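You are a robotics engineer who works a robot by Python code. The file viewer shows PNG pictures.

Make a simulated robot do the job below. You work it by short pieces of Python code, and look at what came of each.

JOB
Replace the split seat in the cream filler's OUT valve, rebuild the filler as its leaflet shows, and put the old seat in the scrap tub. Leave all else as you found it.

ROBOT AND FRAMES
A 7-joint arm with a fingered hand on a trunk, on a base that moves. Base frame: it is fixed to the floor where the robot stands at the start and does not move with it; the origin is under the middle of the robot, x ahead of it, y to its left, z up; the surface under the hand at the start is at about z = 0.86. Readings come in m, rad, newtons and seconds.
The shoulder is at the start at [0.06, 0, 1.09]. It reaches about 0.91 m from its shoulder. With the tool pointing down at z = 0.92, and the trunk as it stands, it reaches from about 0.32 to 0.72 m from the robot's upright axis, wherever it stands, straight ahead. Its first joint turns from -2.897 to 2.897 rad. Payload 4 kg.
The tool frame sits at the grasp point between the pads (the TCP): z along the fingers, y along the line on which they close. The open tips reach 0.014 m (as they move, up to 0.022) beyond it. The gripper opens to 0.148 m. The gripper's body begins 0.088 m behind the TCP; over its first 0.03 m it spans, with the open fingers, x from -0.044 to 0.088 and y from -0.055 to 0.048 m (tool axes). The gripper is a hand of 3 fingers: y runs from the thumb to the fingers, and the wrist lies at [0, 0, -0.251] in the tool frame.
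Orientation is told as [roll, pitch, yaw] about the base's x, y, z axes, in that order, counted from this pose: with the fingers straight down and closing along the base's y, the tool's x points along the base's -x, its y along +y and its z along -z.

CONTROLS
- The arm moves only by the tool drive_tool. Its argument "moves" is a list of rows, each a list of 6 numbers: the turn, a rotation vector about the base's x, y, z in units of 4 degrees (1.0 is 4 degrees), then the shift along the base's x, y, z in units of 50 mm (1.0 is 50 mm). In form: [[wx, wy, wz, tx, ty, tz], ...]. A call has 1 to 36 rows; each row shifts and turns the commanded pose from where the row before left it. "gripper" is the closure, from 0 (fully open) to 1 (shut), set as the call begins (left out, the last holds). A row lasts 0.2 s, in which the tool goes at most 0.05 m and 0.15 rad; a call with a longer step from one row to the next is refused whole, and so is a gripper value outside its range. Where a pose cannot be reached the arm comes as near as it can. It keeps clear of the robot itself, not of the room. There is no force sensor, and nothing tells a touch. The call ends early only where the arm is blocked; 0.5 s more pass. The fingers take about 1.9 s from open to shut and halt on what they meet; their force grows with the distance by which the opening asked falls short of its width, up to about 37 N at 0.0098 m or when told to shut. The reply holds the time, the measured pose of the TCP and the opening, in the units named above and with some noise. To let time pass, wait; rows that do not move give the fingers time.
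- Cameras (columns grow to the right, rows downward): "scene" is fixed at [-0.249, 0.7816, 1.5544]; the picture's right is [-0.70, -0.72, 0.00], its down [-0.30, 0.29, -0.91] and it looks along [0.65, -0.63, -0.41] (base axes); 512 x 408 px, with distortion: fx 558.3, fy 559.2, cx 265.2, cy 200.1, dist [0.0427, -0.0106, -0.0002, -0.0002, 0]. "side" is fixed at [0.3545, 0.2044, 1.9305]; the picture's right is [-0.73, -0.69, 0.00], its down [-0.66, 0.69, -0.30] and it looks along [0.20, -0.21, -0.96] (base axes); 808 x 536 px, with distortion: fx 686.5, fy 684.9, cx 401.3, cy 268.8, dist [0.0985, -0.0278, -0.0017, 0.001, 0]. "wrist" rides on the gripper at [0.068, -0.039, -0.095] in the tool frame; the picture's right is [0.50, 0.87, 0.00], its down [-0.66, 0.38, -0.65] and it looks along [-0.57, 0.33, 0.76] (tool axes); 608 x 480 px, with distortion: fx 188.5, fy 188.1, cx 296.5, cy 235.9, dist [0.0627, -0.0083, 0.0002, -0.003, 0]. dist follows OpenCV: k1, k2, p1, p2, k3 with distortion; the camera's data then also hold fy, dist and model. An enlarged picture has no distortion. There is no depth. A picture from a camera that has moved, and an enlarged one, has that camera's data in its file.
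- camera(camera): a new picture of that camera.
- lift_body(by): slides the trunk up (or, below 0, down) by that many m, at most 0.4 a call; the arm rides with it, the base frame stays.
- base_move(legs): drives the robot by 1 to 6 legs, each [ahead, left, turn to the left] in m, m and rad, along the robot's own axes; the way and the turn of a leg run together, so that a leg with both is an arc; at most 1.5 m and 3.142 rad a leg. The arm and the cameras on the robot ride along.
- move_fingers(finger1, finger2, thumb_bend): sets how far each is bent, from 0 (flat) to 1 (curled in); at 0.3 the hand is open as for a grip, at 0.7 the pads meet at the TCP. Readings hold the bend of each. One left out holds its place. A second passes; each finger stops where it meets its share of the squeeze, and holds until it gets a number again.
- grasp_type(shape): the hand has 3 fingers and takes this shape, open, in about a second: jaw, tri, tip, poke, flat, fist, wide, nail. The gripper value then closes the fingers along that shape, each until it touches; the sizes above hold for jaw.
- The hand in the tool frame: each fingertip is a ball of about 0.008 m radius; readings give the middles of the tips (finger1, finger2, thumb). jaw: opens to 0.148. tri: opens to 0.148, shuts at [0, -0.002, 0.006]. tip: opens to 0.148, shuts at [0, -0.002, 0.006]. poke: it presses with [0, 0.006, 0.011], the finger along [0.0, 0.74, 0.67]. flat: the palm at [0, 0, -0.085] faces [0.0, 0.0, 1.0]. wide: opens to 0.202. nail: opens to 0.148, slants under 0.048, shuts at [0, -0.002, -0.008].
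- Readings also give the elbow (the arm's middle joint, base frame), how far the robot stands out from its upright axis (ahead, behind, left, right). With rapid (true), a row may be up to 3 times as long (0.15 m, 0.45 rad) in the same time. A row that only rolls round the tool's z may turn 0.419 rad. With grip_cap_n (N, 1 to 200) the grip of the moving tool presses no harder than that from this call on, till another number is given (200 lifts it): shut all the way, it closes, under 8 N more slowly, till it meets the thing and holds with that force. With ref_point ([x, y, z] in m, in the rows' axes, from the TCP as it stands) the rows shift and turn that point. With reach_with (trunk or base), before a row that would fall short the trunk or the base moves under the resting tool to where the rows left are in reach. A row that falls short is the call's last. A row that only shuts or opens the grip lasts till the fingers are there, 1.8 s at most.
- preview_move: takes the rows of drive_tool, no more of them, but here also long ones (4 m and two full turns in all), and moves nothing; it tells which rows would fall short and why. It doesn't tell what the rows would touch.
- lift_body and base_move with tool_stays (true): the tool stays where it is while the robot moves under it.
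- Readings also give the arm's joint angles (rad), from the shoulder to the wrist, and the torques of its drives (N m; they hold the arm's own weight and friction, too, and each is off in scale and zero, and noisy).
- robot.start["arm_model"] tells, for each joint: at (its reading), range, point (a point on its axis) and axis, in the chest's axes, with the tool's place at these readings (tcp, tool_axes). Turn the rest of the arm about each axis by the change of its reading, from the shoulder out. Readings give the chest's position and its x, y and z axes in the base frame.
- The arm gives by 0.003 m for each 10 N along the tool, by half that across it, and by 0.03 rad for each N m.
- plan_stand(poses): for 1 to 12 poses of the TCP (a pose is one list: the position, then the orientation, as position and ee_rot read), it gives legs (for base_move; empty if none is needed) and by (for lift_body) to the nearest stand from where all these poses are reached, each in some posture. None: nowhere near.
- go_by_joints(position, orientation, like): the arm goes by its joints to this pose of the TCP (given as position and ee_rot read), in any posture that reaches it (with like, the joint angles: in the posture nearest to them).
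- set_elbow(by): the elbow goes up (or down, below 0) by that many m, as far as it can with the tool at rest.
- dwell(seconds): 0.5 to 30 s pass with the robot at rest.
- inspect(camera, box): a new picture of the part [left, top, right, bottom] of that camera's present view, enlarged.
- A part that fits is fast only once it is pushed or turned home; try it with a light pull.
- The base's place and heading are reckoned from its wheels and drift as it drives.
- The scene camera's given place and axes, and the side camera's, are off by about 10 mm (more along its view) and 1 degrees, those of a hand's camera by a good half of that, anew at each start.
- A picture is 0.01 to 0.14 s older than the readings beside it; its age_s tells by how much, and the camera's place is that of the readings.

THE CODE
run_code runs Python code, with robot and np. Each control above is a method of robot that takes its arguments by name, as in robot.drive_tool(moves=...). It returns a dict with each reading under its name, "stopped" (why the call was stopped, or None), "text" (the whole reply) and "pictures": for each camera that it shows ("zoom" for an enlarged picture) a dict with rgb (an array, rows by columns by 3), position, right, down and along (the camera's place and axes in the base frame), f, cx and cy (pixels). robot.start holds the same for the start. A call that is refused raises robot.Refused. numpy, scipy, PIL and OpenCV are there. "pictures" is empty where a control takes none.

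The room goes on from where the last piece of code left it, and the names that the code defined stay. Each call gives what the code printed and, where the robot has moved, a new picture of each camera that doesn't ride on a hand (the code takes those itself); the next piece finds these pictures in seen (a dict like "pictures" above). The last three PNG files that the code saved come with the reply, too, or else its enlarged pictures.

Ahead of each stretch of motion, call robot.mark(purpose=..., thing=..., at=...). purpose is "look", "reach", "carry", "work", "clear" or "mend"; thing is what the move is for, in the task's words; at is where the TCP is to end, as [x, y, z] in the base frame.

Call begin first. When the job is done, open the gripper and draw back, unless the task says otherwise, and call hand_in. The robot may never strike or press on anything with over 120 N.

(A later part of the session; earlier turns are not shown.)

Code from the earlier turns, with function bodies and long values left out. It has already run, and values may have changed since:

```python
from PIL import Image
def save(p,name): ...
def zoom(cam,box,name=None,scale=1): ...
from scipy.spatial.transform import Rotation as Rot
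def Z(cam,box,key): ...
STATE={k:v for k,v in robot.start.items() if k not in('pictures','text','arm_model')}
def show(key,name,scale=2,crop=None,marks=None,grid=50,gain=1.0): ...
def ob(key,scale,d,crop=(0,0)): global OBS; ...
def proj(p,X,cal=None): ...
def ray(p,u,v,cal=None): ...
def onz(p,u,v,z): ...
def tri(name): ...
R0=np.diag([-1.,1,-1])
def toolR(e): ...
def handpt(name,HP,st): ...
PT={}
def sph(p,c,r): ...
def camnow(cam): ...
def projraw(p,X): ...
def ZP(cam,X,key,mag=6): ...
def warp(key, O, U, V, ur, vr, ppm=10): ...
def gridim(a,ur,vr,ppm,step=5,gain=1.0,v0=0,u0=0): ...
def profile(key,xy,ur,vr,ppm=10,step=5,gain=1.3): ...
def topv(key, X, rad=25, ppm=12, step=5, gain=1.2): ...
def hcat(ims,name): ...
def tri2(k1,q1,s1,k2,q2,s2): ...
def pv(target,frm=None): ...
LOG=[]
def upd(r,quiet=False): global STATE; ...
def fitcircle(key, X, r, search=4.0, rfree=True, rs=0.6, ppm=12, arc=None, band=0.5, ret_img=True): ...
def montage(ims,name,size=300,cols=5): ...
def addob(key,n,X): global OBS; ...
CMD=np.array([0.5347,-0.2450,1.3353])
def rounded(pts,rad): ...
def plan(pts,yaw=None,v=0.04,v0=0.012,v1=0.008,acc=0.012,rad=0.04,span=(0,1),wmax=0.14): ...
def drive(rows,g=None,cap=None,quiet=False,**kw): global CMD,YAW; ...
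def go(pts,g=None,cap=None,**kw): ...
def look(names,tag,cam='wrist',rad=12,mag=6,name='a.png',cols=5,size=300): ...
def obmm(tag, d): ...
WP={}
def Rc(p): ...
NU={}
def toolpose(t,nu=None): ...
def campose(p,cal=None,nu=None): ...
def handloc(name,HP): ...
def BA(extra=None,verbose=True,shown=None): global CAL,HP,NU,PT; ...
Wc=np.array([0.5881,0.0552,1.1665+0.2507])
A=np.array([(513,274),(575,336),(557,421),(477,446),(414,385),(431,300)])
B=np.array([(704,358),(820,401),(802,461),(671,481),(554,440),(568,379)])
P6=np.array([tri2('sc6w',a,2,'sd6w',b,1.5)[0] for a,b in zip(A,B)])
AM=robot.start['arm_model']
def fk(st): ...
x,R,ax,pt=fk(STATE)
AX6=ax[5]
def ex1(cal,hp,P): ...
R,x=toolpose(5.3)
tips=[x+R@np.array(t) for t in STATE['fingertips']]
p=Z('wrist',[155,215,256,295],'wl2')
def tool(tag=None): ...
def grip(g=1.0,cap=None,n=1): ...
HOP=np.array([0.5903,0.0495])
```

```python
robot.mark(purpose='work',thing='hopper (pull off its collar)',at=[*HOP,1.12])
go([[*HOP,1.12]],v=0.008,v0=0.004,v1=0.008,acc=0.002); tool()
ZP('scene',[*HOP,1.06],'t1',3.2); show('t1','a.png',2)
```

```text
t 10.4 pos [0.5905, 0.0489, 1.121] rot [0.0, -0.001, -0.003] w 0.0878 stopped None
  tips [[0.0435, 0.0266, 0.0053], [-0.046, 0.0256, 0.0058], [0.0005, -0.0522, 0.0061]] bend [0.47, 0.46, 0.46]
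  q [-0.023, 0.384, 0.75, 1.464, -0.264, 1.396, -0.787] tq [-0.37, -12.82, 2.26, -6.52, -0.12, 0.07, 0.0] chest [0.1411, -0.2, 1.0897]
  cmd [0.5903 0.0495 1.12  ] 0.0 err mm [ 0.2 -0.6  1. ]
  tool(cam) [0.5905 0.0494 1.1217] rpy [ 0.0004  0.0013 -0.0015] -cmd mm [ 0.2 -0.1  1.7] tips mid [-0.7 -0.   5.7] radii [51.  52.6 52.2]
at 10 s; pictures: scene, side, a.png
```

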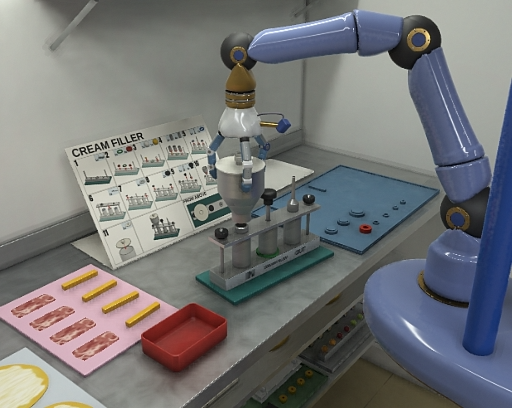

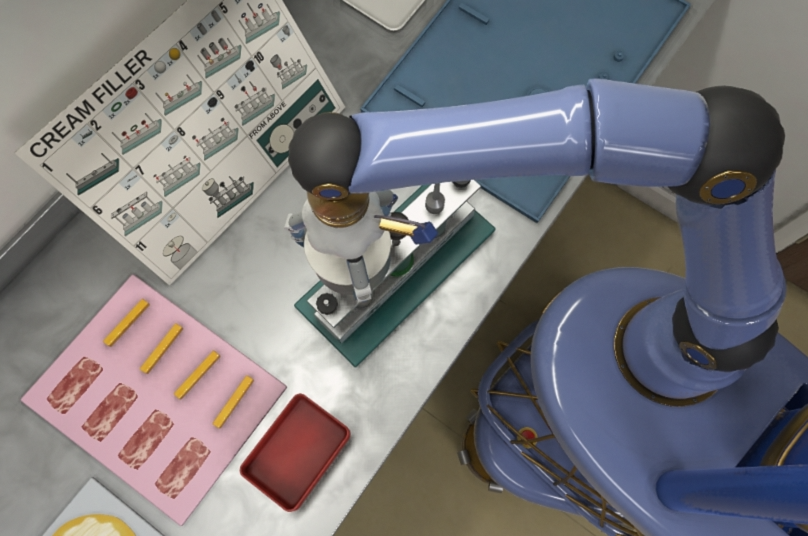

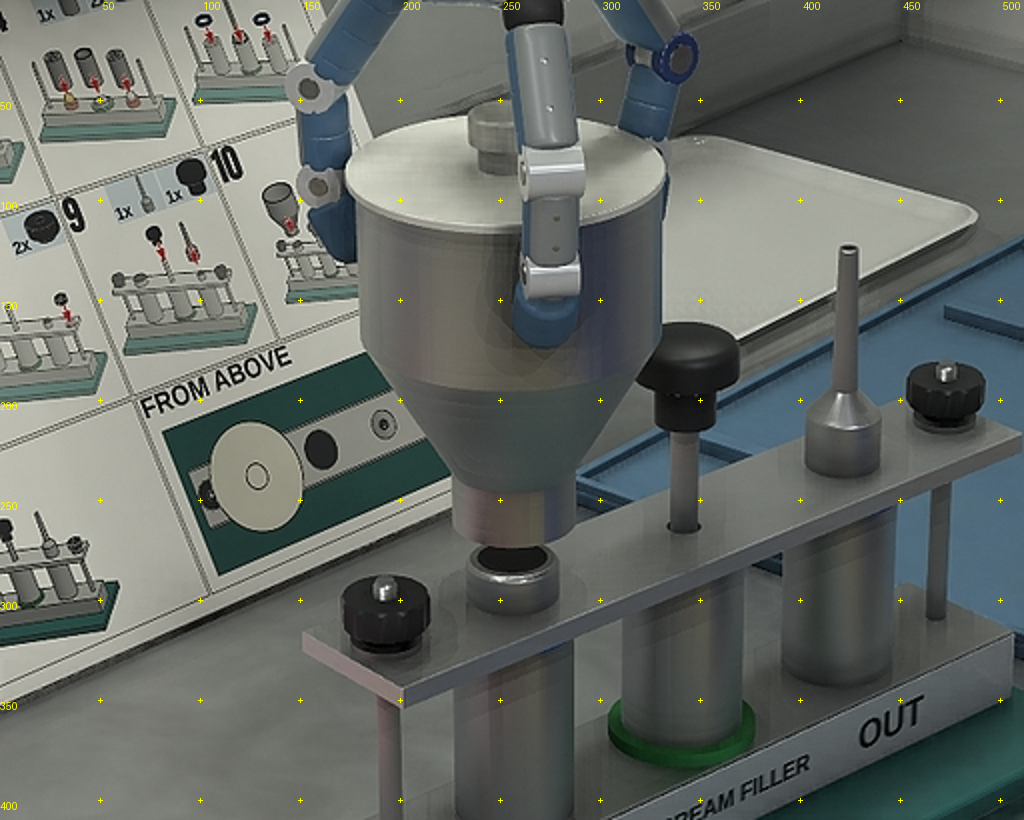

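```python
ZP('scene',[*HOP,1.01],'t2'); ZP('scene',PT['seat'],'t3'); ZP('scene',PT['cupA'],'t4')
hcat([profile('t2',HOP,(-30,30),(980,1050),10),profile('t3',PT['seat'],(-22,22),(855,895),12),profile('t4',PT['cupA'],(-15,15),(855,895),12)],'a.png')
ZP('scene',PT['pegA'],'t5');ZP('scene',PT['pinA'],'t6');ZP('scene',PT['pegC'],'t7')
hcat([profile('t5',PT['pegA'],(-22,22),(855,895),12),profile('t7',PT['pegC'],(-26,26),(855,895),12),profile('t6',PT['pinA'],(-15,15),(855,895),12)],'b.png')
for n in ['pegA','pegB','pegC','cupA','cupB','pinA','pinB','mat_nI','mat_fI','bb_nI']: print(n,PT[n])
```

```text
pegA [ 0.6021 -0.2767  0.8808]
pegB [ 0.6119 -0.3408  0.8808]
pegC [ 0.6229 -0.4145  0.8818]
cupA [ 0.551  -0.4055  0.8756]
cupB [ 0.5601 -0.4647  0.8756]
pinA [ 0.5693 -0.5239  0.881 ]
pinB [ 0.5768 -0.5732  0.881 ]
mat_nI [ 0.4751 -0.245   0.8754]
mat_fI [ 0.8303 -0.1915  0.8753]
bb_nI [0.563  0.1185 0.8802]
at 10 s; pictures: a.png, b.png
```

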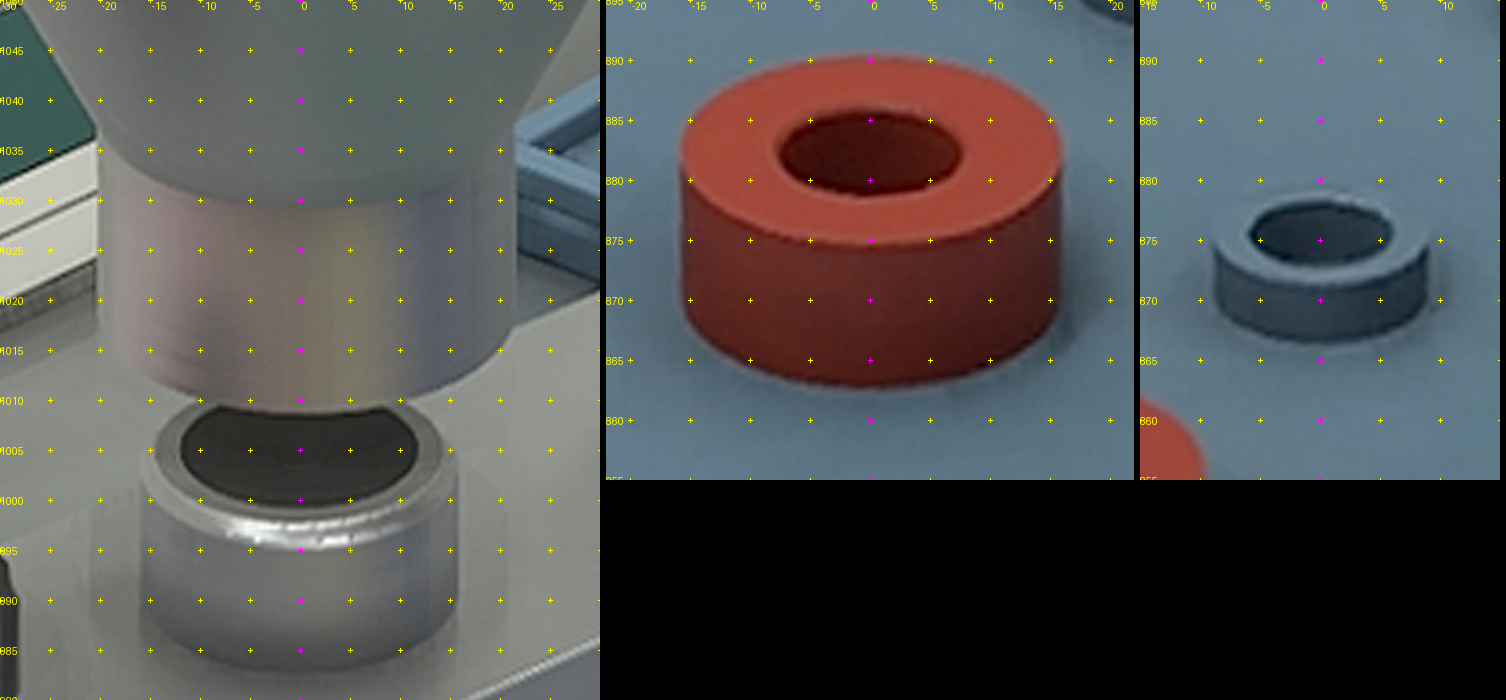

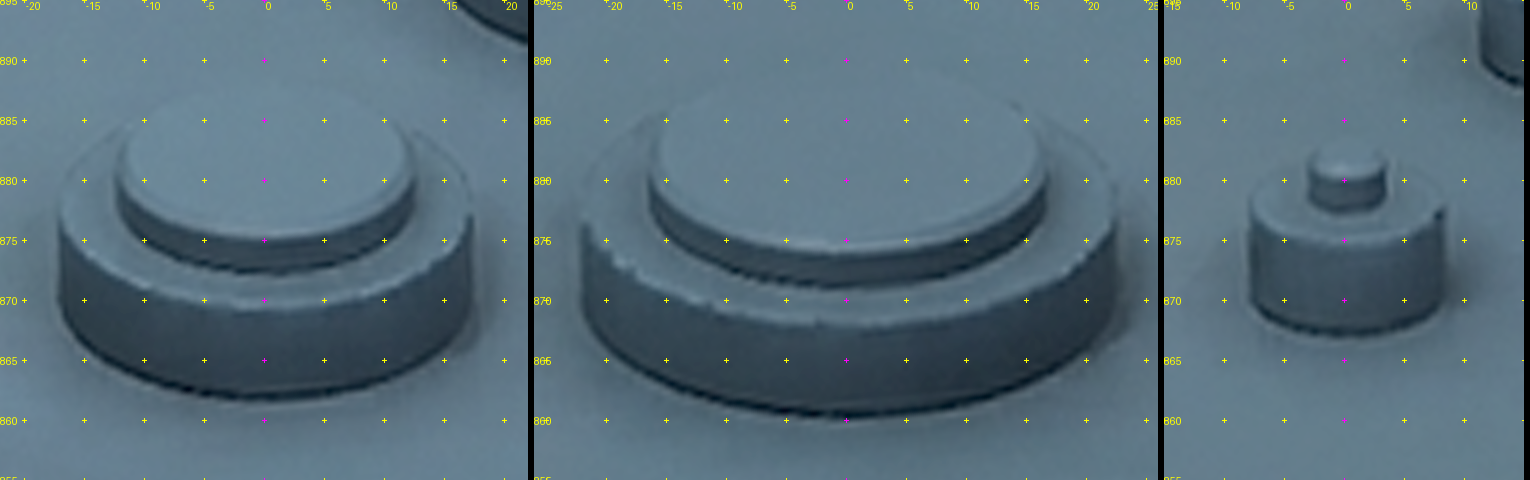

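```python
MA=np.array([0.989,0.149]); MB=np.array([0.149,-0.989]); M0=PT['mat_nI'][:2].copy(); ZM=0.8705
def mat(a,b): return M0+a*MA+b*MB
PHOP=mat(0.15,0.345); print(PHOP)
robot.mark(purpose='carry',thing='hopper',at=[*PHOP,0.973])
go([[0.60,0.05,1.128],[0.695,0.02,1.13],[0.69,-0.33,1.07],[*PHOP,1.02],[*PHOP,0.978]],v=0.035,v0=0.008,v1=0.005,acc=0.007,rad=[0.01,0.06,0.1,0.035],cap=18); tool()
ZP('scene',[*PHOP,0.93],'t1',4); hcat([profile('t1',PHOP,(-70,70),(855,1030),6,10)],'a.png')
```

```text
[ 0.6748 -0.5639]
t 15.8 pos [0.674, -0.5655, 0.9784] rot [0.001, -0.001, -0.003] w 0.0882 stopped None
  tips [[0.0447, 0.0257, 0.0057], [-0.046, 0.0256, 0.0058], [0.0005, -0.0522, 0.0061]] bend [0.47, 0.46, 0.45]
  q [0.881, 0.888, 0.478, 1.012, -0.377, 1.318, -2.037] tq [0.21, -21.86, 2.82, -5.85, -0.07, -0.15, -0.05] chest [0.1412, -0.2005, 1.0895]
  cmd [ 0.6748 -0.5639  0.978 ] 0.0 err mm [-0.8 -1.6  0.4]
  tool(cam) [ 0.6753 -0.5649  0.9789] rpy [ 0.0021  0.0033 -0.002 ] -cmd mm [ 0.4 -1.   0.9] tips mid [-0.3 -0.3  5.9] radii [51.6 52.6 52.2]
at 16 s; pictures: scene, side, a.png
```

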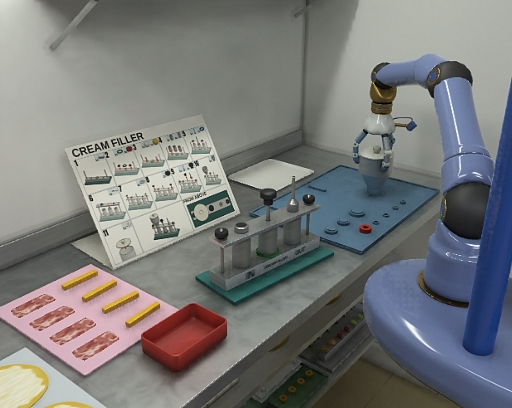

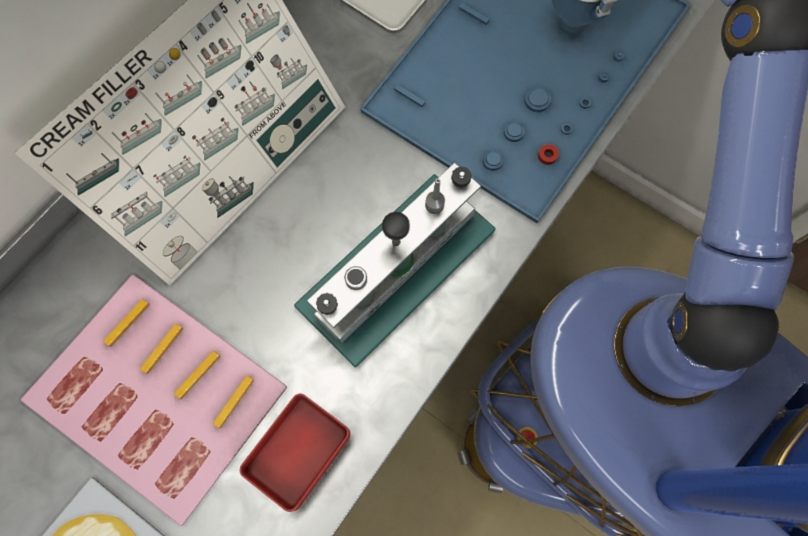

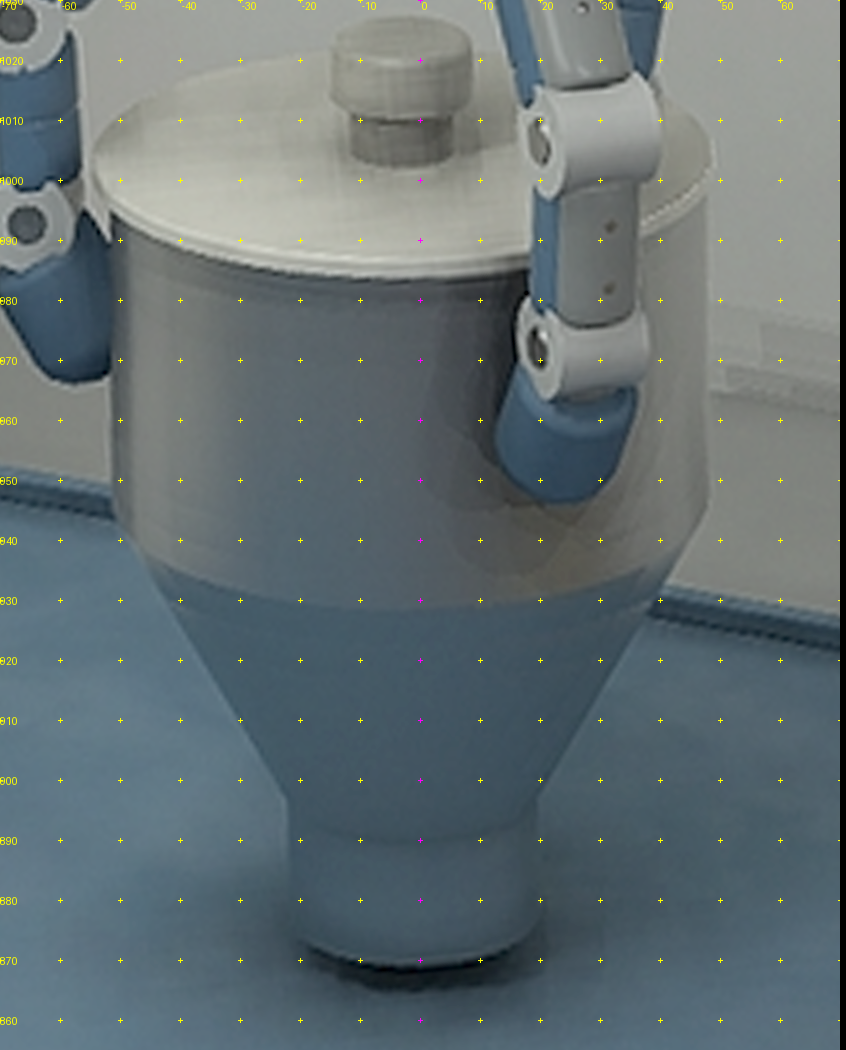

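```python
go([[*PHOP,0.9715]],v=0.004,v0=0.004,v1=0.003); tool()
robot.mark(purpose='clear',thing='hopper',at=[*PHOP,1.06])
grip(0.17); tool()
KN=((PT['studIN']+PT['studOUT'])/2)[:2]; print(KN)
go([[*PHOP,1.045]],v=0.03,v1=0.02)
robot.mark(purpose='reach',thing='piston knob',at=[*KN,1.061])
go([[*(PHOP+[-0.01,0.04]),1.075],[0.60,-0.22,1.135],[*KN,1.135],[*KN,1.10]],g=0.58,v0=0.02,rad=[0.03,0.1,0.025]); tool()
ZP('scene',[*PHOP,0.93],'t1',4); hcat([profile('t1',PHOP,(-70,70),(855,1030),4,10)],'a.png')
Z('wrist',[150,60,450,300],'t2'); show('t2','b.png',2,marks=[proj('t2',[*KN,1.065])])
```

```text
t 16.5 pos [0.6733, -0.5648, 0.9716] rot [0.001, -0.001, -0.003] w 0.0882 stopped None
  tips [[0.0447, 0.0257, 0.0057], [-0.046, 0.0256, 0.0058], [0.0005, -0.0522, 0.0061]] bend [0.47, 0.46, 0.46]
  q [0.883, 0.892, 0.476, 1.028, -0.379, 1.3, -2.033] tq [0.28, -21.69, 2.67, -5.8, -0.02, -0.17, -0.02] chest [0.1411, -0.2005, 1.0895]
  cmd [ 0.6748 -0.5639  0.9715] 0.0 err mm [-1.5 -0.9  0.1]
  tool(cam) [ 0.6743 -0.5644  0.9721] rpy [ 0.0027  0.001  -0.0023] -cmd mm [-0.5 -0.5  0.6] tips mid [-0.3 -0.3  5.9] radii [51.6 52.6 52.2]
t 18.1 pos [0.6733, -0.5648, 0.9713] rot [0.0, -0.001, -0.003] w 0.121 stopped None
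  tips [[0.06, 0.0361, 0.0058], [-0.0588, 0.0344, 0.0065], [0.0004, -0.07, 0.0062]] bend [0.37, 0.37, 0.38]
  q [0.883, 0.892, 0.476, 1.028, -0.379, 1.299, -2.033] tq [-0.12, -19.13, 2.32, -5.13, -0.07, 0.0, -0.06] chest [0.1409, -0.2003, 1.0895]
  cmd [ 0.6748 -0.5639  0.9715] 0.0 err mm [-1.5 -0.9 -0.2]
  tool(cam) [ 0.6744 -0.5645  0.972 ] rpy [ 0.0021  0.0002 -0.0024] -cmd mm [-0.5 -0.6  0.5] tips mid [0.5 0.2 6.2] radii [70.  68.1 70. ]
[ 0.5894 -0.0302]
t 19.4 pos [0.6745, -0.5633, 1.0466] rot [0.0, -0.002, -0.003] w 0.121 stopped None
  tips [[0.06, 0.0361, 0.0058], [-0.0588, 0.0344, 0.0065], [0.0004, -0.07, 0.0062]] bend [0.37, 0.37, 0.38]
  q [0.853, 0.855, 0.483, 0.853, -0.358, 1.496, -2.065] tq [-0.3, -18.32, 1.9, -5.23, -0.13, 0.03, -0.1] chest [0.1409, -0.2003, 1.0895]
  cmd [ 0.6748 -0.5639  1.045 ] 0.0 err mm [-0.3  0.6  1.6]
t 23.3 pos [0.5888, -0.0289, 1.0985] rot [0.0, -0.001, -0.003] w 0.0624 stopped None
  tips [[0.0341, 0.0194, 0.0055], [-0.0343, 0.0184, 0.006], [-0.0001, -0.0389, 0.0064]] bend [0.53, 0.53, 0.53]
  q [0.302, 0.293, 0.881, 1.67, -0.234, 1.288, -0.946] tq [0.44, -9.88, 1.8, -5.09, 0.03, -0.11, -0.05] chest [0.1409, -0.2001, 1.0897]
  cmd [ 0.5894 -0.0302  1.1   ] 0.0 err mm [-0.6  1.3 -1.5]
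  tool(cam) [ 0.5893 -0.0287  1.0995] rpy [ 0.0013  0.0029 -0.0008] -cmd mm [-0.1  1.4 -0.5] tips mid [-0.1 -0.4  6. ] radii [39.2 38.9 38.9]
at 23 s; pictures: scene, side, a.png, b.png
```

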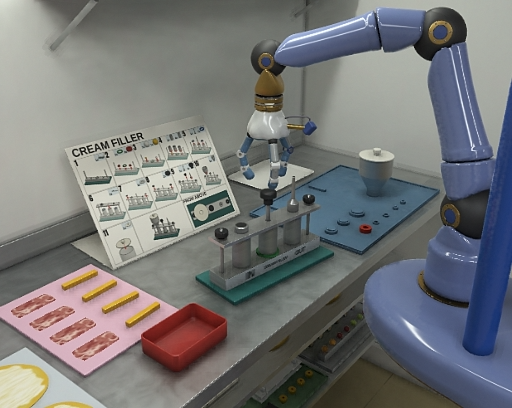

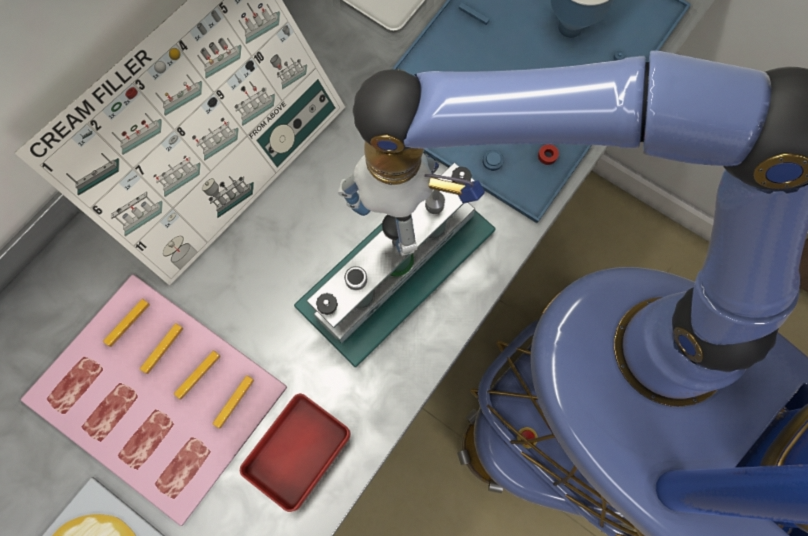

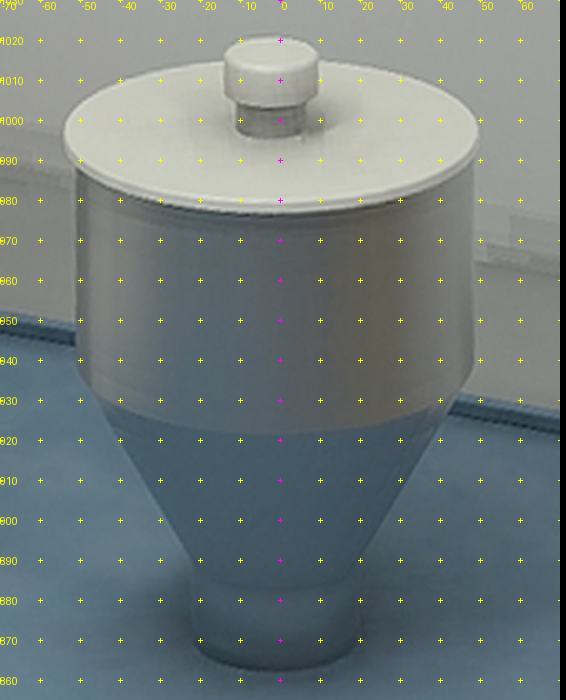

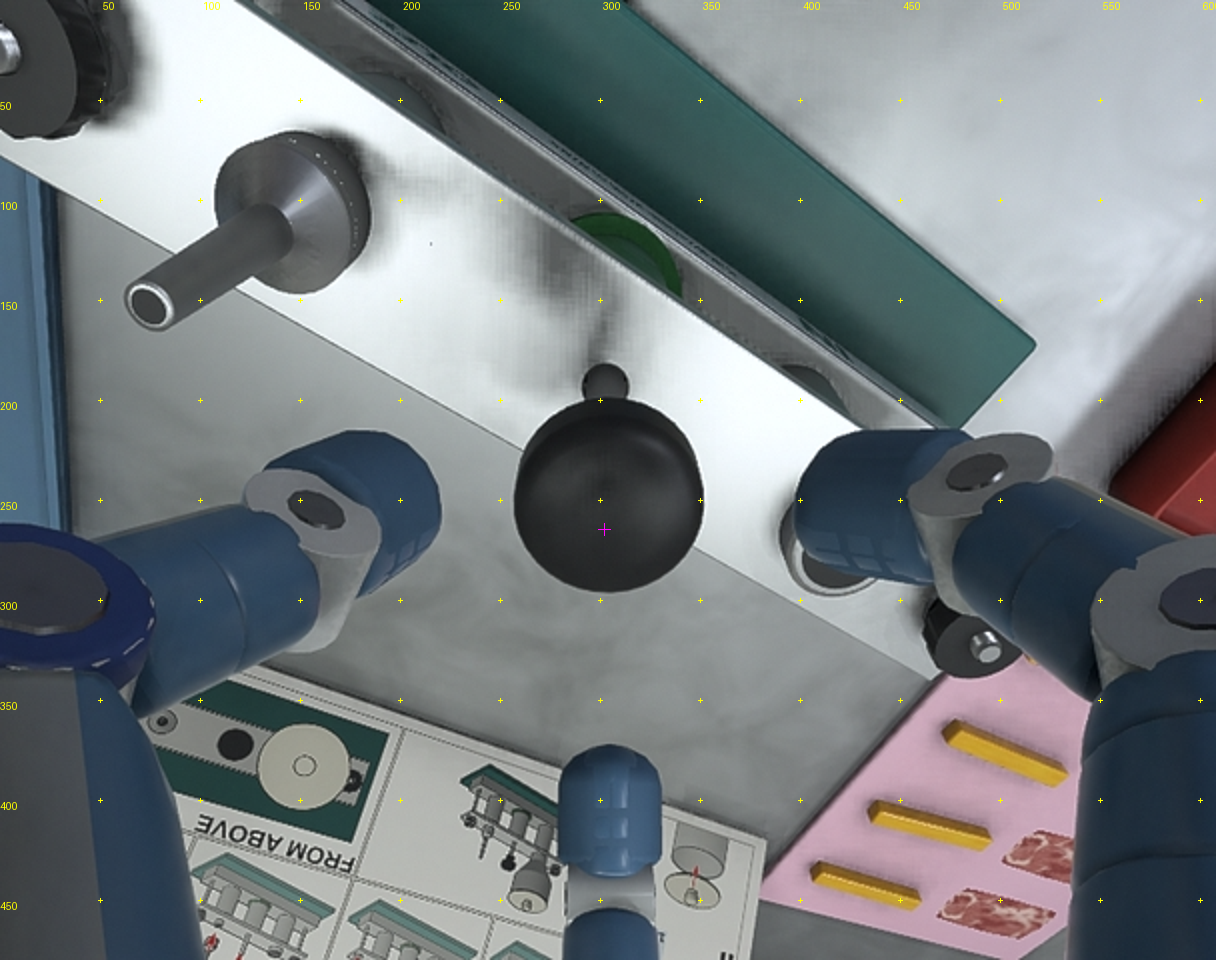

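```python
def circ(cam,n,r,tag,X=None,search=2.5,mag=6,add=True,**kw):
    X=PT[n] if X is None else np.array(X); k=tag+n; ZP(cam,X,k,mag)
    C,R,inl,im=fitcircle(k,X,r,search=search,**kw); print(k,C,'d mm',np.round((C-X)[:2]*1000,2),'r',round(R,2),'inl',round(inl,2))
    if add: addob(k,n,C)
    IMS.append((k,im)); return C
IMS=[]
circ('wrist','noz',2.5,'w7',rs=0.3,ppm=20); circ('wrist','studOUT',3.0,'w7',rs=0.3,ppm=20); circ('wrist','studIN',3.0,'w7',rs=0.3,ppm=20)
PT['col']=np.array([*HOP,1.005])
circ('scene','col',12,'sc7',rs=0.3); circ('side','col',12,'sd7',rs=0.3)
circ('side','studIN',3.0,'sd7',rs=0.3,ppm=20,search=1.5); circ('side','noz',2.5,'sd7',rs=0.3,ppm=20,search=1.5,add=False)
montage(IMS,'a.png',260,4)
look(['pk_fR','leafBL','mat_fI','pl_fO'],'w7',name='b.png',cols=4,size=300)
```

```text
w7noz [ 0.5866 -0.109   1.076 ] d mm [-1.41  0.88] r 2.43 inl 1.0
w7studOUT [ 0.5858 -0.1635  1.0151] d mm [-1.3   1.32] r 2.96 inl 1.0
w7studIN [0.5901 0.1045 1.0152] d mm [-1.51 -0.06] r 2.98 inl 1.0
sc7col [0.5907 0.0493 1.005 ] d mm [ 0.4  -0.18] r 11.88 inl 0.99
sd7col [0.5908 0.0495 1.005 ] d mm [ 0.47 -0.02] r 11.87 inl 1.0
sd7studIN [0.5916 0.1044 1.0152] d mm [ 0.02 -0.13] r 3.05 inl 1.0
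sd7noz [ 0.5881 -0.1112  1.076 ] d mm [ 0.08 -1.36] r 2.32 inl 0.42
at 23 s; pictures: a.png, b.png
```

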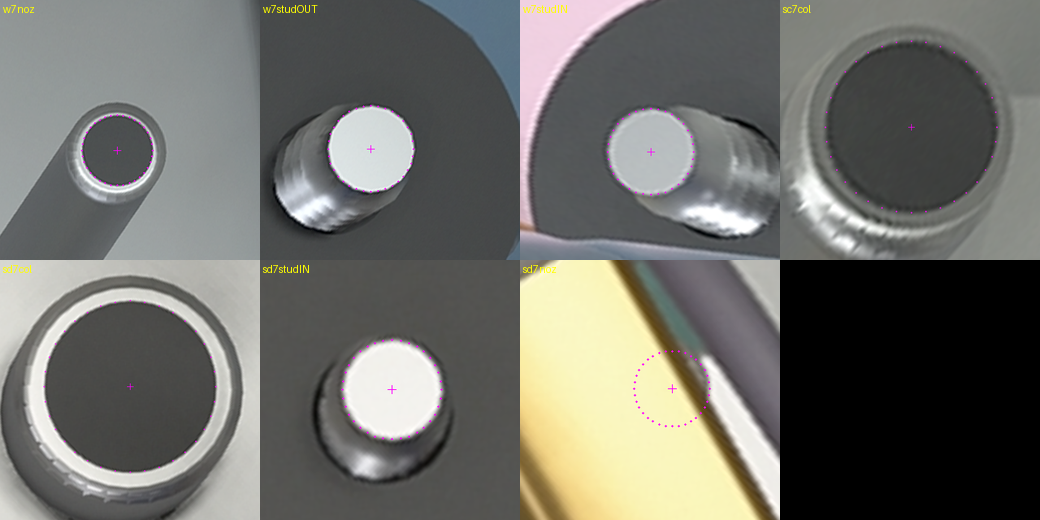

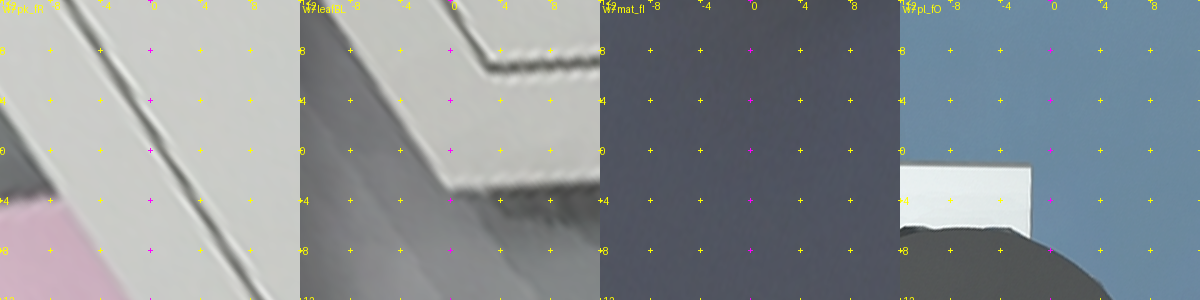

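```python
obmm('w7',dict(leafBL=(-0.2,-3.0),pl_fO=(-1.5,-1.2)))
SIGNU=(0.0015,0.001)
KEY=['col','noz','studIN','studOUT','seat','cupA','pegA','pl_nI','pl_fO','bl_nI']
BA(ex1,shown=KEY)
print([ (t,fk(WP[t]['state'])[0]) for t in NU])
```

```text
scene [ 0.0073 -0.0043 -0.0124 -0.0031 -0.0049  0.0208] [0.0015 0.0016 0.0013 0.0018 0.0023 0.0036]
side [ 0.0032  0.0013 -0.0057 -0.0023  0.0045  0.007 ] [0.0016 0.0014 0.0015 0.001  0.0015 0.002 ]
wrist [ 0.0019  0.0017 -0.0061 -0.0039  0.0059 -0.    ] [0.0014 0.0014 0.0015 0.0002 0.0006 0.0006]
{'J2': array([ 0.0666, -0.0476,  0.009 ]), 'J3': array([ 0.0783, -0.0158,  0.0084])}
nu 0.0 [-0.23  0.6  -0.79  0.13 -0.83  0.16] tool [ 0.3956 -0.045   1.3364] read [0.3923, -0.0438, 1.3354] cmd None
nu 2.2 [-0.12 -0.17 -0.44 -0.35 -0.25 -0.25] tool [ 0.5365 -0.2456  1.3363] read [0.5347, -0.2458, 1.3357] cmd None
nu 5.3 [ 1.   -0.3   1.4  -0.15  0.87 -0.4 ] tool [0.5879 0.056  1.166 ] read [0.5882, 0.0556, 1.1661] cmd [0.588 0.055 1.165]
nu 23.3 [-0.66 -0.64 -0.82  0.86 -0.11  0.22] tool [ 0.5901 -0.0288  1.0997] read [0.5888, -0.0289, 1.0985] cmd [ 0.5894 -0.0302  1.1   ]
bl_nI [0.5628 0.1193 0.9059] [0.0009 0.0009 0.0018]
col [0.5905 0.0503 1.0034] [0.0007 0.0008 0.0015]
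cupA [ 0.5508 -0.4063  0.8733] [0.0011 0.0015 0.0019]
noz [ 0.588  -0.1098  1.0745] [0.0007 0.0007 0.0012]
pegA [ 0.6021 -0.277   0.8785] [0.001  0.0011 0.0019]
pl_fO [ 0.6132 -0.1802  0.9885] [0.0008 0.0009 0.0015]
pl_nI [0.565  0.1204 0.9883] [0.0008 0.0009 0.0015]
seat [ 0.5419 -0.3471  0.8801] [0.001  0.0013 0.0019]
studIN [0.5914 0.1056 1.0136] [0.0007 0.0008 0.0014]
studOUT [ 0.5869 -0.1648  1.0135] [0.0007 0.0008 0.0014]
rms 0.49160909959394894
  big ('sd1', 'seat') [ 2.9962 -0.0201]
[(0.0, array([ 0.3927, -0.0431,  1.3348])), (2.2, array([ 0.5342, -0.2451,  1.3346])), (5.3, array([0.5873, 0.0553, 1.1655])), (23.3, array([ 0.5892, -0.0294,  1.099 ]))]
at 23 s; pictures: none, as the robot has not moved
```

```python
def ex1(cal,hp,P):
    R,x=toolpose(5.3); d=P['wcap']-(x+R@np.array([0,0,-0.2507])); d=d-AX6*(d@AX6)
    return np.r_[d/0.0007,(np.linalg.norm(P['studIN']-P['studOUT'])-0.270)/0.0002]
KN=np.array([0.5888,-0.0306])
robot.mark(purpose='reach',thing='piston knob',at=[*KN,1.06])
go([[*KN,1.06]],v=0.02,g=0.62); tool()
grip(1.0,25); tool()
ZP('scene',[*KN,1.04],'t1',5); 
robot.mark(purpose='work',thing='piston knob (pull off the rod)',at=[*KN,1.09])
go([[*KN,1.09]],v=0.008,v0=0.004,v1=0.008,acc=0.002); tool()
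ZP('scene',[*KN,1.04],'t2',5); hcat([profile('t1',KN,(-45,45),(980,1110),7),profile('t2',KN,(-45,45),(980,1110),7)],'a.png')
```

```text
t 24.4 pos [0.589, -0.0308, 1.0591] rot [0.0, -0.001, -0.003] w 0.0567 stopped None
  tips [[0.0312, 0.018, 0.0052], [-0.0318, 0.0175, 0.0069], [0.0002, -0.0354, 0.0054]] bend [0.55, 0.55, 0.55]
  q [0.29, 0.325, 0.86, 1.761, -0.264, 1.176, -0.923] tq [0.55, -10.5, 2.39, -4.68, 0.05, -0.07, -0.1] chest [0.141, -0.2001, 1.0897]
  cmd [ 0.5888 -0.0306  1.06  ] 0.0 err mm [ 0.2 -0.2 -0.9]
  tool(cam) [ 0.5899 -0.0308  1.0603] rpy [-0.0004  0.0032 -0.0021] -cmd mm [ 1.1 -0.2  0.3] tips mid [-0.1  0.   5.8] radii [36.  36.3 35.4]
t 26.3 pos [0.5889, -0.0307, 1.059] rot [0.0, -0.001, -0.003] w 0.0323 stopped None
  tips [[0.0198, 0.0116, 0.0044], [-0.0198, 0.0104, 0.0049], [-0.0003, -0.0221, 0.0053]] bend [0.62, 0.63, 0.61]
  q [0.29, 0.325, 0.86, 1.761, -0.264, 1.176, -0.923] tq [0.06, -10.44, 2.23, -5.38, -0.05, 0.0, -0.08] chest [0.141, -0.2001, 1.0897]
  cmd [ 0.5888 -0.0306  1.06  ] 0.0 err mm [ 0.1 -0.1 -1. ]
  tool(cam) [ 0.5897 -0.0307  1.0601] rpy [ 0.      0.0025 -0.0019] -cmd mm [ 0.9 -0.1  0.1] tips mid [-0.1 -0.   4.9] radii [22.9 22.4 22.1]
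t 27.7 pos [0.5874, -0.0312, 1.09] rot [0.001, -0.002, -0.002] w 0.0323 stopped None
  tips [[0.0198, 0.0116, 0.0044], [-0.0192, 0.0107, 0.0048], [-0.0003, -0.0221, 0.0053]] bend [0.62, 0.63, 0.61]
  q [0.298, 0.291, 0.869, 1.698, -0.232, 1.257, -0.949] tq [0.02, -9.44, 2.04, -5.69, -0.12, -0.01, -0.03] chest [0.141, -0.2001, 1.0897]
  cmd [ 0.5888 -0.0306  1.09  ] 0.0 err mm [-1.4 -0.6  0. ]
  tool(cam) [ 0.5891 -0.0317  1.0895] rpy [ 0.0015 -0.0001 -0.0014] -cmd mm [ 0.3 -1.1 -0.5] tips mid [0.1 0.1 4.8] radii [22.9 22.  22.1]
at 28 s; pictures: scene, side, a.png
```

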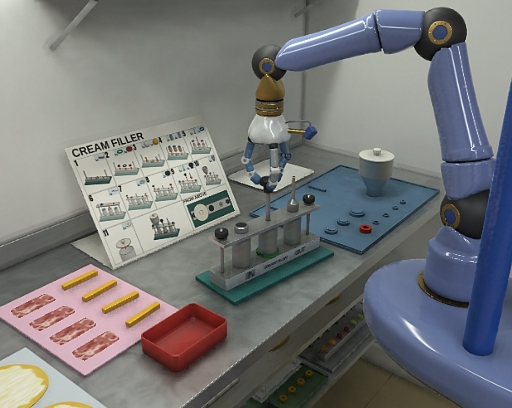

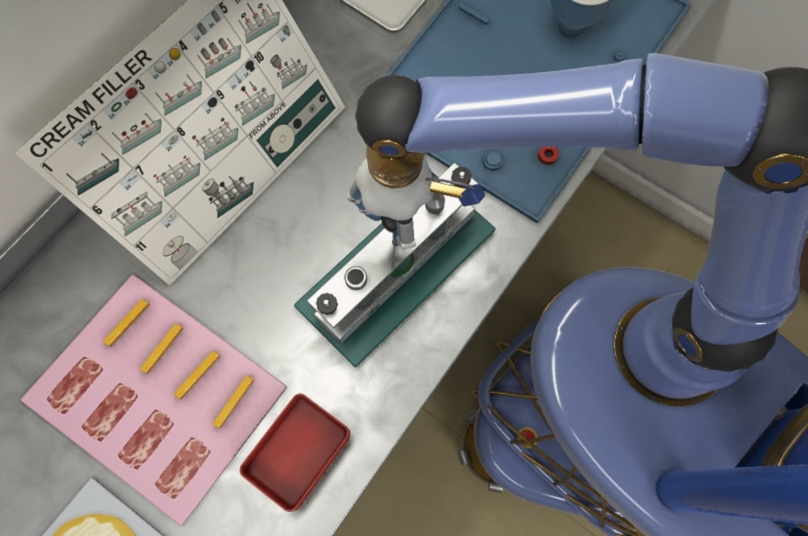

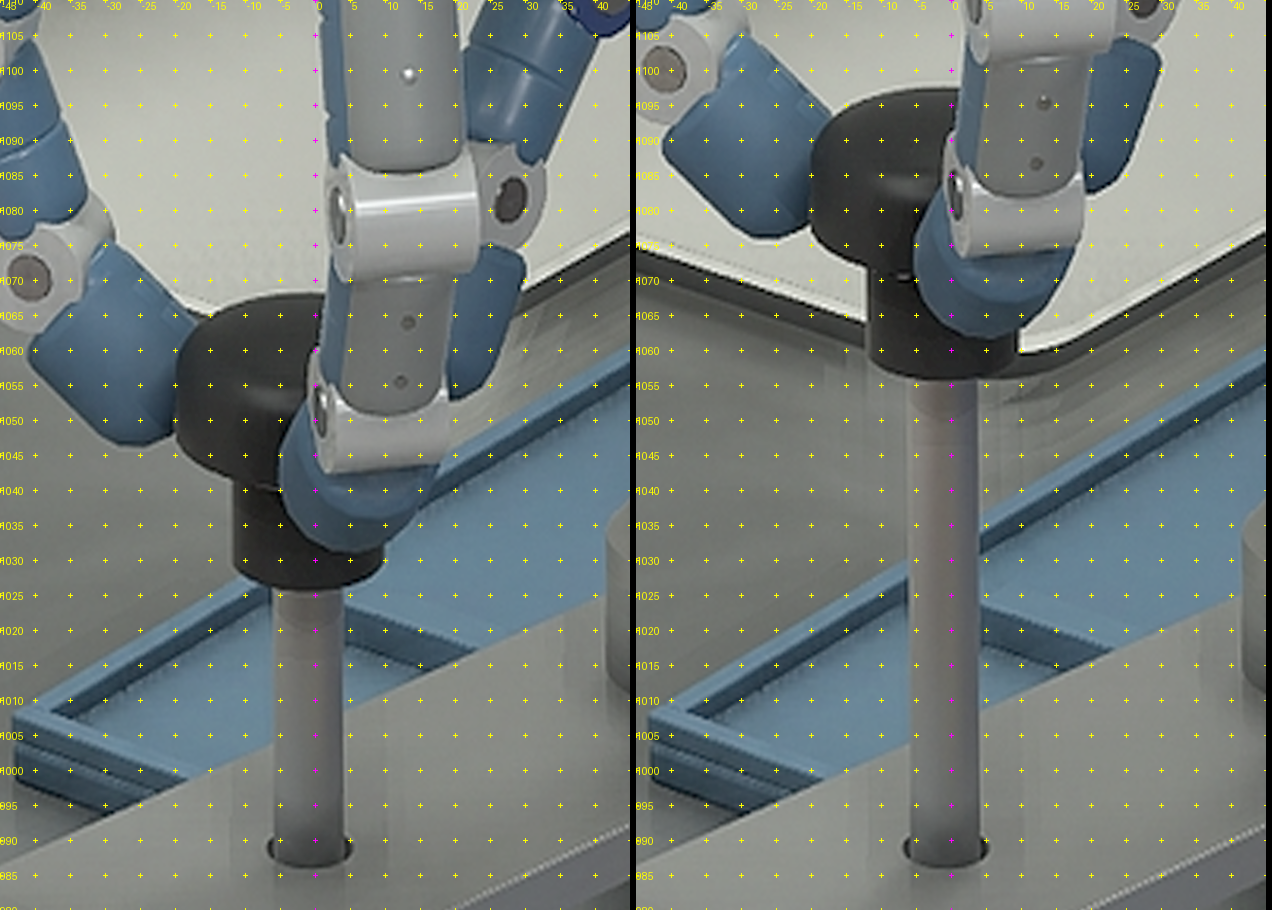

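```python
robot.mark(purpose='work',thing='piston knob (pull off the rod)',at=[*KN,1.11])
go([[*KN,1.11]],v=0.005,v0=0.005,v1=0.004,acc=0.002); tool()
ZP('scene',[*KN,1.05],'t2',4.5); ZP('scene',[*KN,0.97],'t3',3); hcat([profile('t2',KN,(-45,45),(980,1125),6)],'a.png'); show('t3','b.png',2)
```

```text
t 29.0 pos [0.5881, -0.031, 1.1085] rot [0.001, -0.002, -0.003] w 0.0322 stopped None
  tips [[0.0198, 0.0116, 0.0044], [-0.0192, 0.0107, 0.0048], [-0.0003, -0.0221, 0.0053]] bend [0.62, 0.63, 0.61]
  q [0.3, 0.278, 0.873, 1.649, -0.218, 1.314, -0.962] tq [-0.35, -9.07, 1.59, -5.59, -0.15, 0.01, -0.05] chest [0.1409, -0.2001, 1.0897]
  cmd [ 0.5888 -0.0306  1.11  ] 0.0 err mm [-0.7 -0.4 -1.5]
  tool(cam) [ 0.5898 -0.0303  1.1107] rpy [ 0.0013  0.0004 -0.0009] -cmd mm [1.  0.3 0.7] tips mid [0.1 0.1 4.8] radii [22.9 22.  22.1]
at 29 s; pictures: scene, side, a.png, b.png
```

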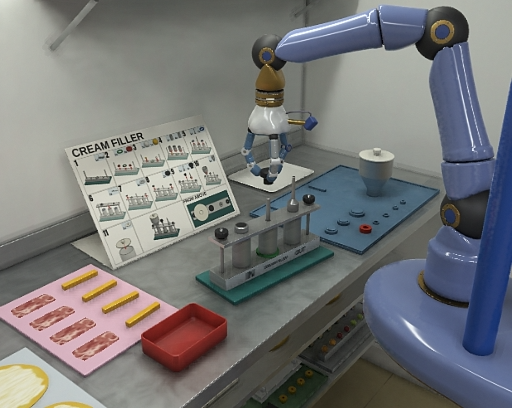

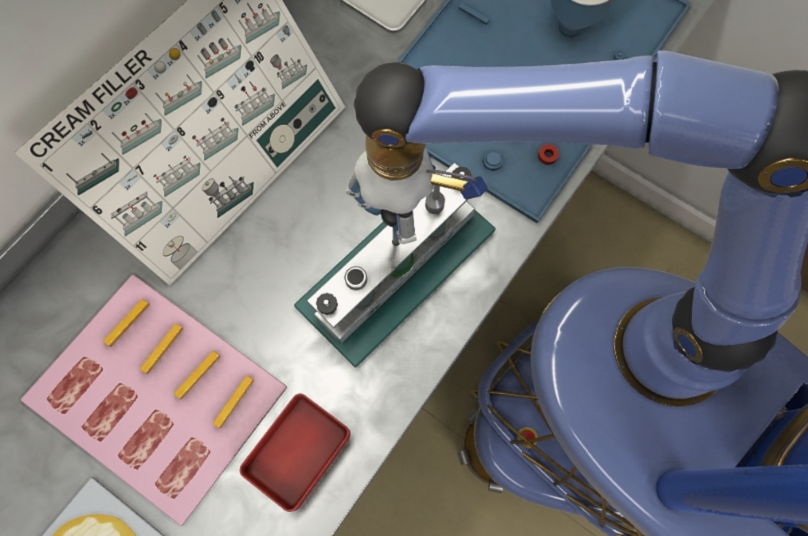

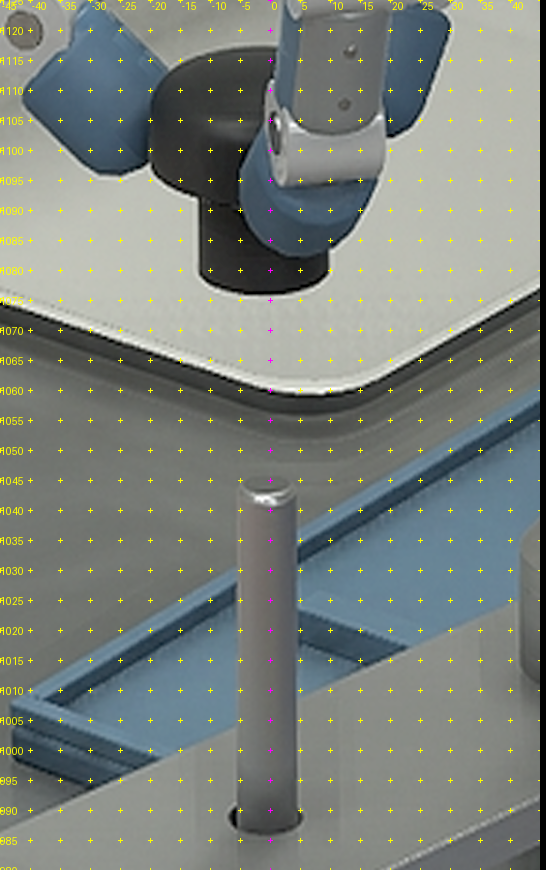

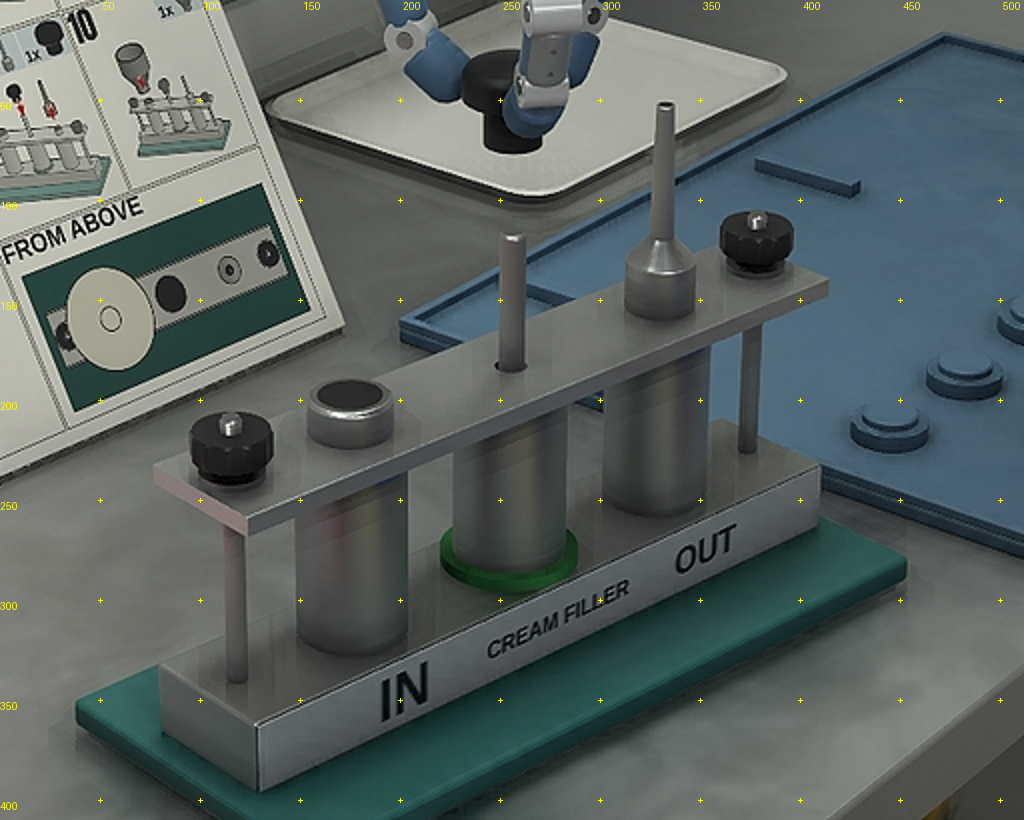

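```python
PKN=PT['pegC'][:2].copy(); print(PT['pegC'])
robot.mark(purpose='carry',thing='piston knob',at=[*PKN,0.909])
go([[0.62,-0.06,1.125],[0.635,-0.2,1.10],[*PKN,0.98],[*PKN,0.9085]],v=0.04,v1=0.004,acc=0.009,rad=[0.03,0.1,0.04],cap=15); tool()
ZP('scene',[*PKN,0.9],'t1'); 
hcat([profile('t1',PKN,(-45,45),(860,940),7)],'a.png')
```

```text
[ 0.623  -0.4153  0.8795]
t 32.7 pos [0.6228, -0.4161, 0.9106] rot [0.0, -0.001, -0.002] w 0.0327 stopped None
  tips [[0.0198, 0.0116, 0.0044], [-0.0192, 0.0107, 0.0048], [-0.0003, -0.0221, 0.0053]] bend [0.62, 0.63, 0.61]
  q [0.897, 0.642, 0.574, 1.754, -0.436, 0.876, -1.7] tq [0.06, -13.97, 3.06, -3.18, 0.11, 0.13, -0.09] chest [0.1409, -0.2004, 1.0897]
  cmd [ 0.623  -0.4153  0.9085] 0.0 err mm [-0.2 -0.8  2.1]
  tool(cam) [ 0.6228 -0.4165  0.9113] rpy [ 0.0006  0.0013 -0.0009] -cmd mm [-0.2 -1.2  2.8] tips mid [0.1 0.1 4.8] radii [22.9 22.  22.1]
at 33 s; pictures: scene, side, a.png
```

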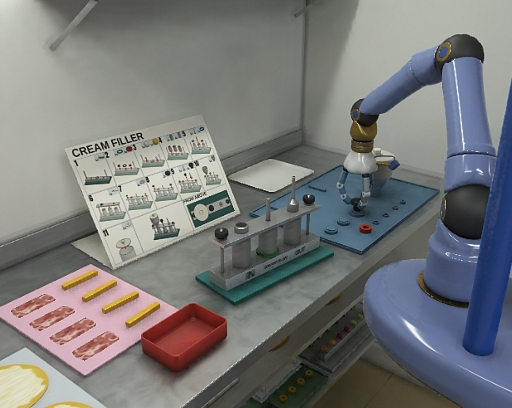

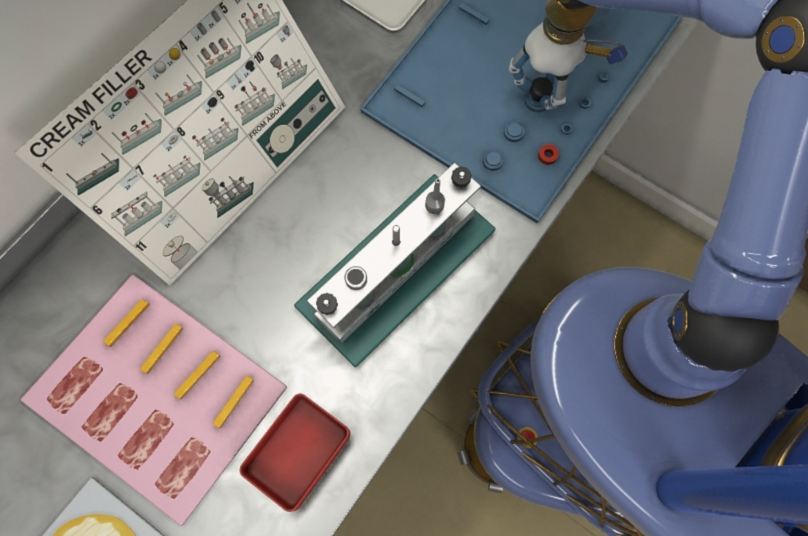

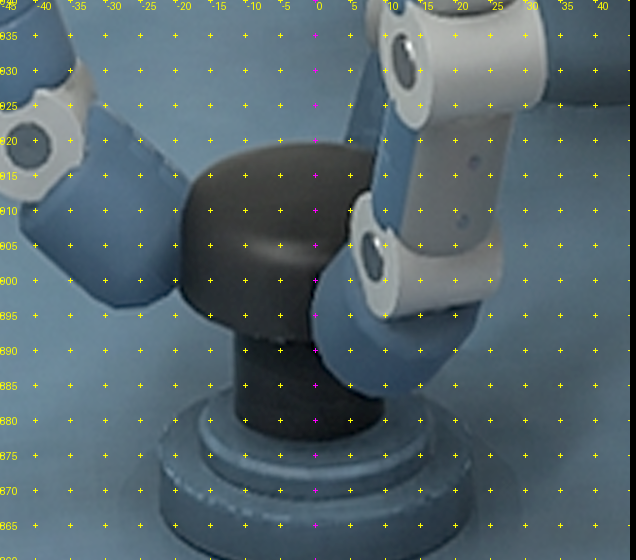

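```python
robot.mark(purpose='clear',thing='piston knob',at=[*PKN,0.96])
grip(0.62); tool()
ZP('scene',[*PKN,0.9],'t2'); 
NZ=PT['noz'][:2].copy()
go([[*PKN,0.95]],v=0.03,v1=0.025)
robot.mark(purpose='reach',thing='nozzle',at=[*NZ,1.008])
go([[*(PKN+[0,0.02]),1.02],[0.60,-0.2,1.125],[*NZ,1.125],[*NZ,1.05]],g=0.66,v0=0.025,rad=[0.04,0.06,0.025]); tool()
ZP('scene',[*PKN,0.9],'t3'); hcat([profile('t2',PKN,(-30,30),(860,925),10),profile('t3',PKN,(-30,30),(860,925),10)],'a.png')
Z('wrist',[150,60,450,300],'t2'); show('t2','b.png',2,marks=[proj('t2',PT['noz']),proj('t2',PT['studOUT'])])
```

```text
t 34.0 pos [0.6223, -0.415, 0.9101] rot [0.0, -0.001, -0.003] w 0.0568 stopped None
  tips [[0.0316, 0.0178, 0.0067], [-0.0308, 0.0177, 0.0061], [-0.0002, -0.0358, 0.0062]] bend [0.55, 0.55, 0.55]
  q [0.897, 0.641, 0.574, 1.756, -0.436, 0.874, -1.698] tq [0.16, -15.03, 2.79, -4.29, -0.05, -0.04, -0.05] chest [0.1409, -0.2002, 1.0896]
  cmd [ 0.623  -0.4153  0.9085] 0.0 err mm [-0.7  0.3  1.6]
  tool(cam) [ 0.6246 -0.4146  0.9098] rpy [ 0.0021  0.0013 -0.0009] -cmd mm [1.6 0.7 1.3] tips mid [ 0.2 -0.1  6.3] radii [36.3 35.5 35.8]
t 35.1 pos [0.6215, -0.4168, 0.9499] rot [0.0, -0.002, -0.003] w 0.0568 stopped None
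  tips [[0.0316, 0.0178, 0.0067], [-0.0308, 0.0177, 0.0061], [-0.0002, -0.0358, 0.0062]] bend [0.55, 0.55, 0.55]
  q [0.923, 0.572, 0.609, 1.724, -0.386, 0.965, -1.738] tq [-0.28, -13.97, 2.82, -4.67, -0.05, 0.03, -0.1] chest [0.141, -0.2004, 1.0896]
  cmd [ 0.623  -0.4153  0.95  ] 0.0 err mm [-1.5 -1.5 -0.1]
t 38.3 pos [0.5886, -0.1103, 1.0503] rot [0.0, -0.001, -0.003] w 0.0499 stopped None
  tips [[0.0276, 0.0162, 0.0061], [-0.0284, 0.0154, 0.0059], [0.0006, -0.0331, 0.0058]] bend [0.57, 0.57, 0.56]
  q [0.541, 0.248, 0.892, 1.876, -0.215, 1.117, -1.14] tq [0.15, -8.23, 1.48, -4.86, -0.09, -0.11, -0.11] chest [0.1408, -0.2001, 1.0888]
  cmd [ 0.588  -0.1098  1.05  ] 0.0 err mm [ 0.6 -0.5  0.3]
  tool(cam) [ 0.5885 -0.109   1.0511] rpy [-0.0005  0.0026 -0.0026] -cmd mm [0.5 0.7 1.1] tips mid [-0.1 -0.5  5.9] radii [32.  32.3 33.1]
at 38 s; pictures: scene, side, a.png, b.png
```

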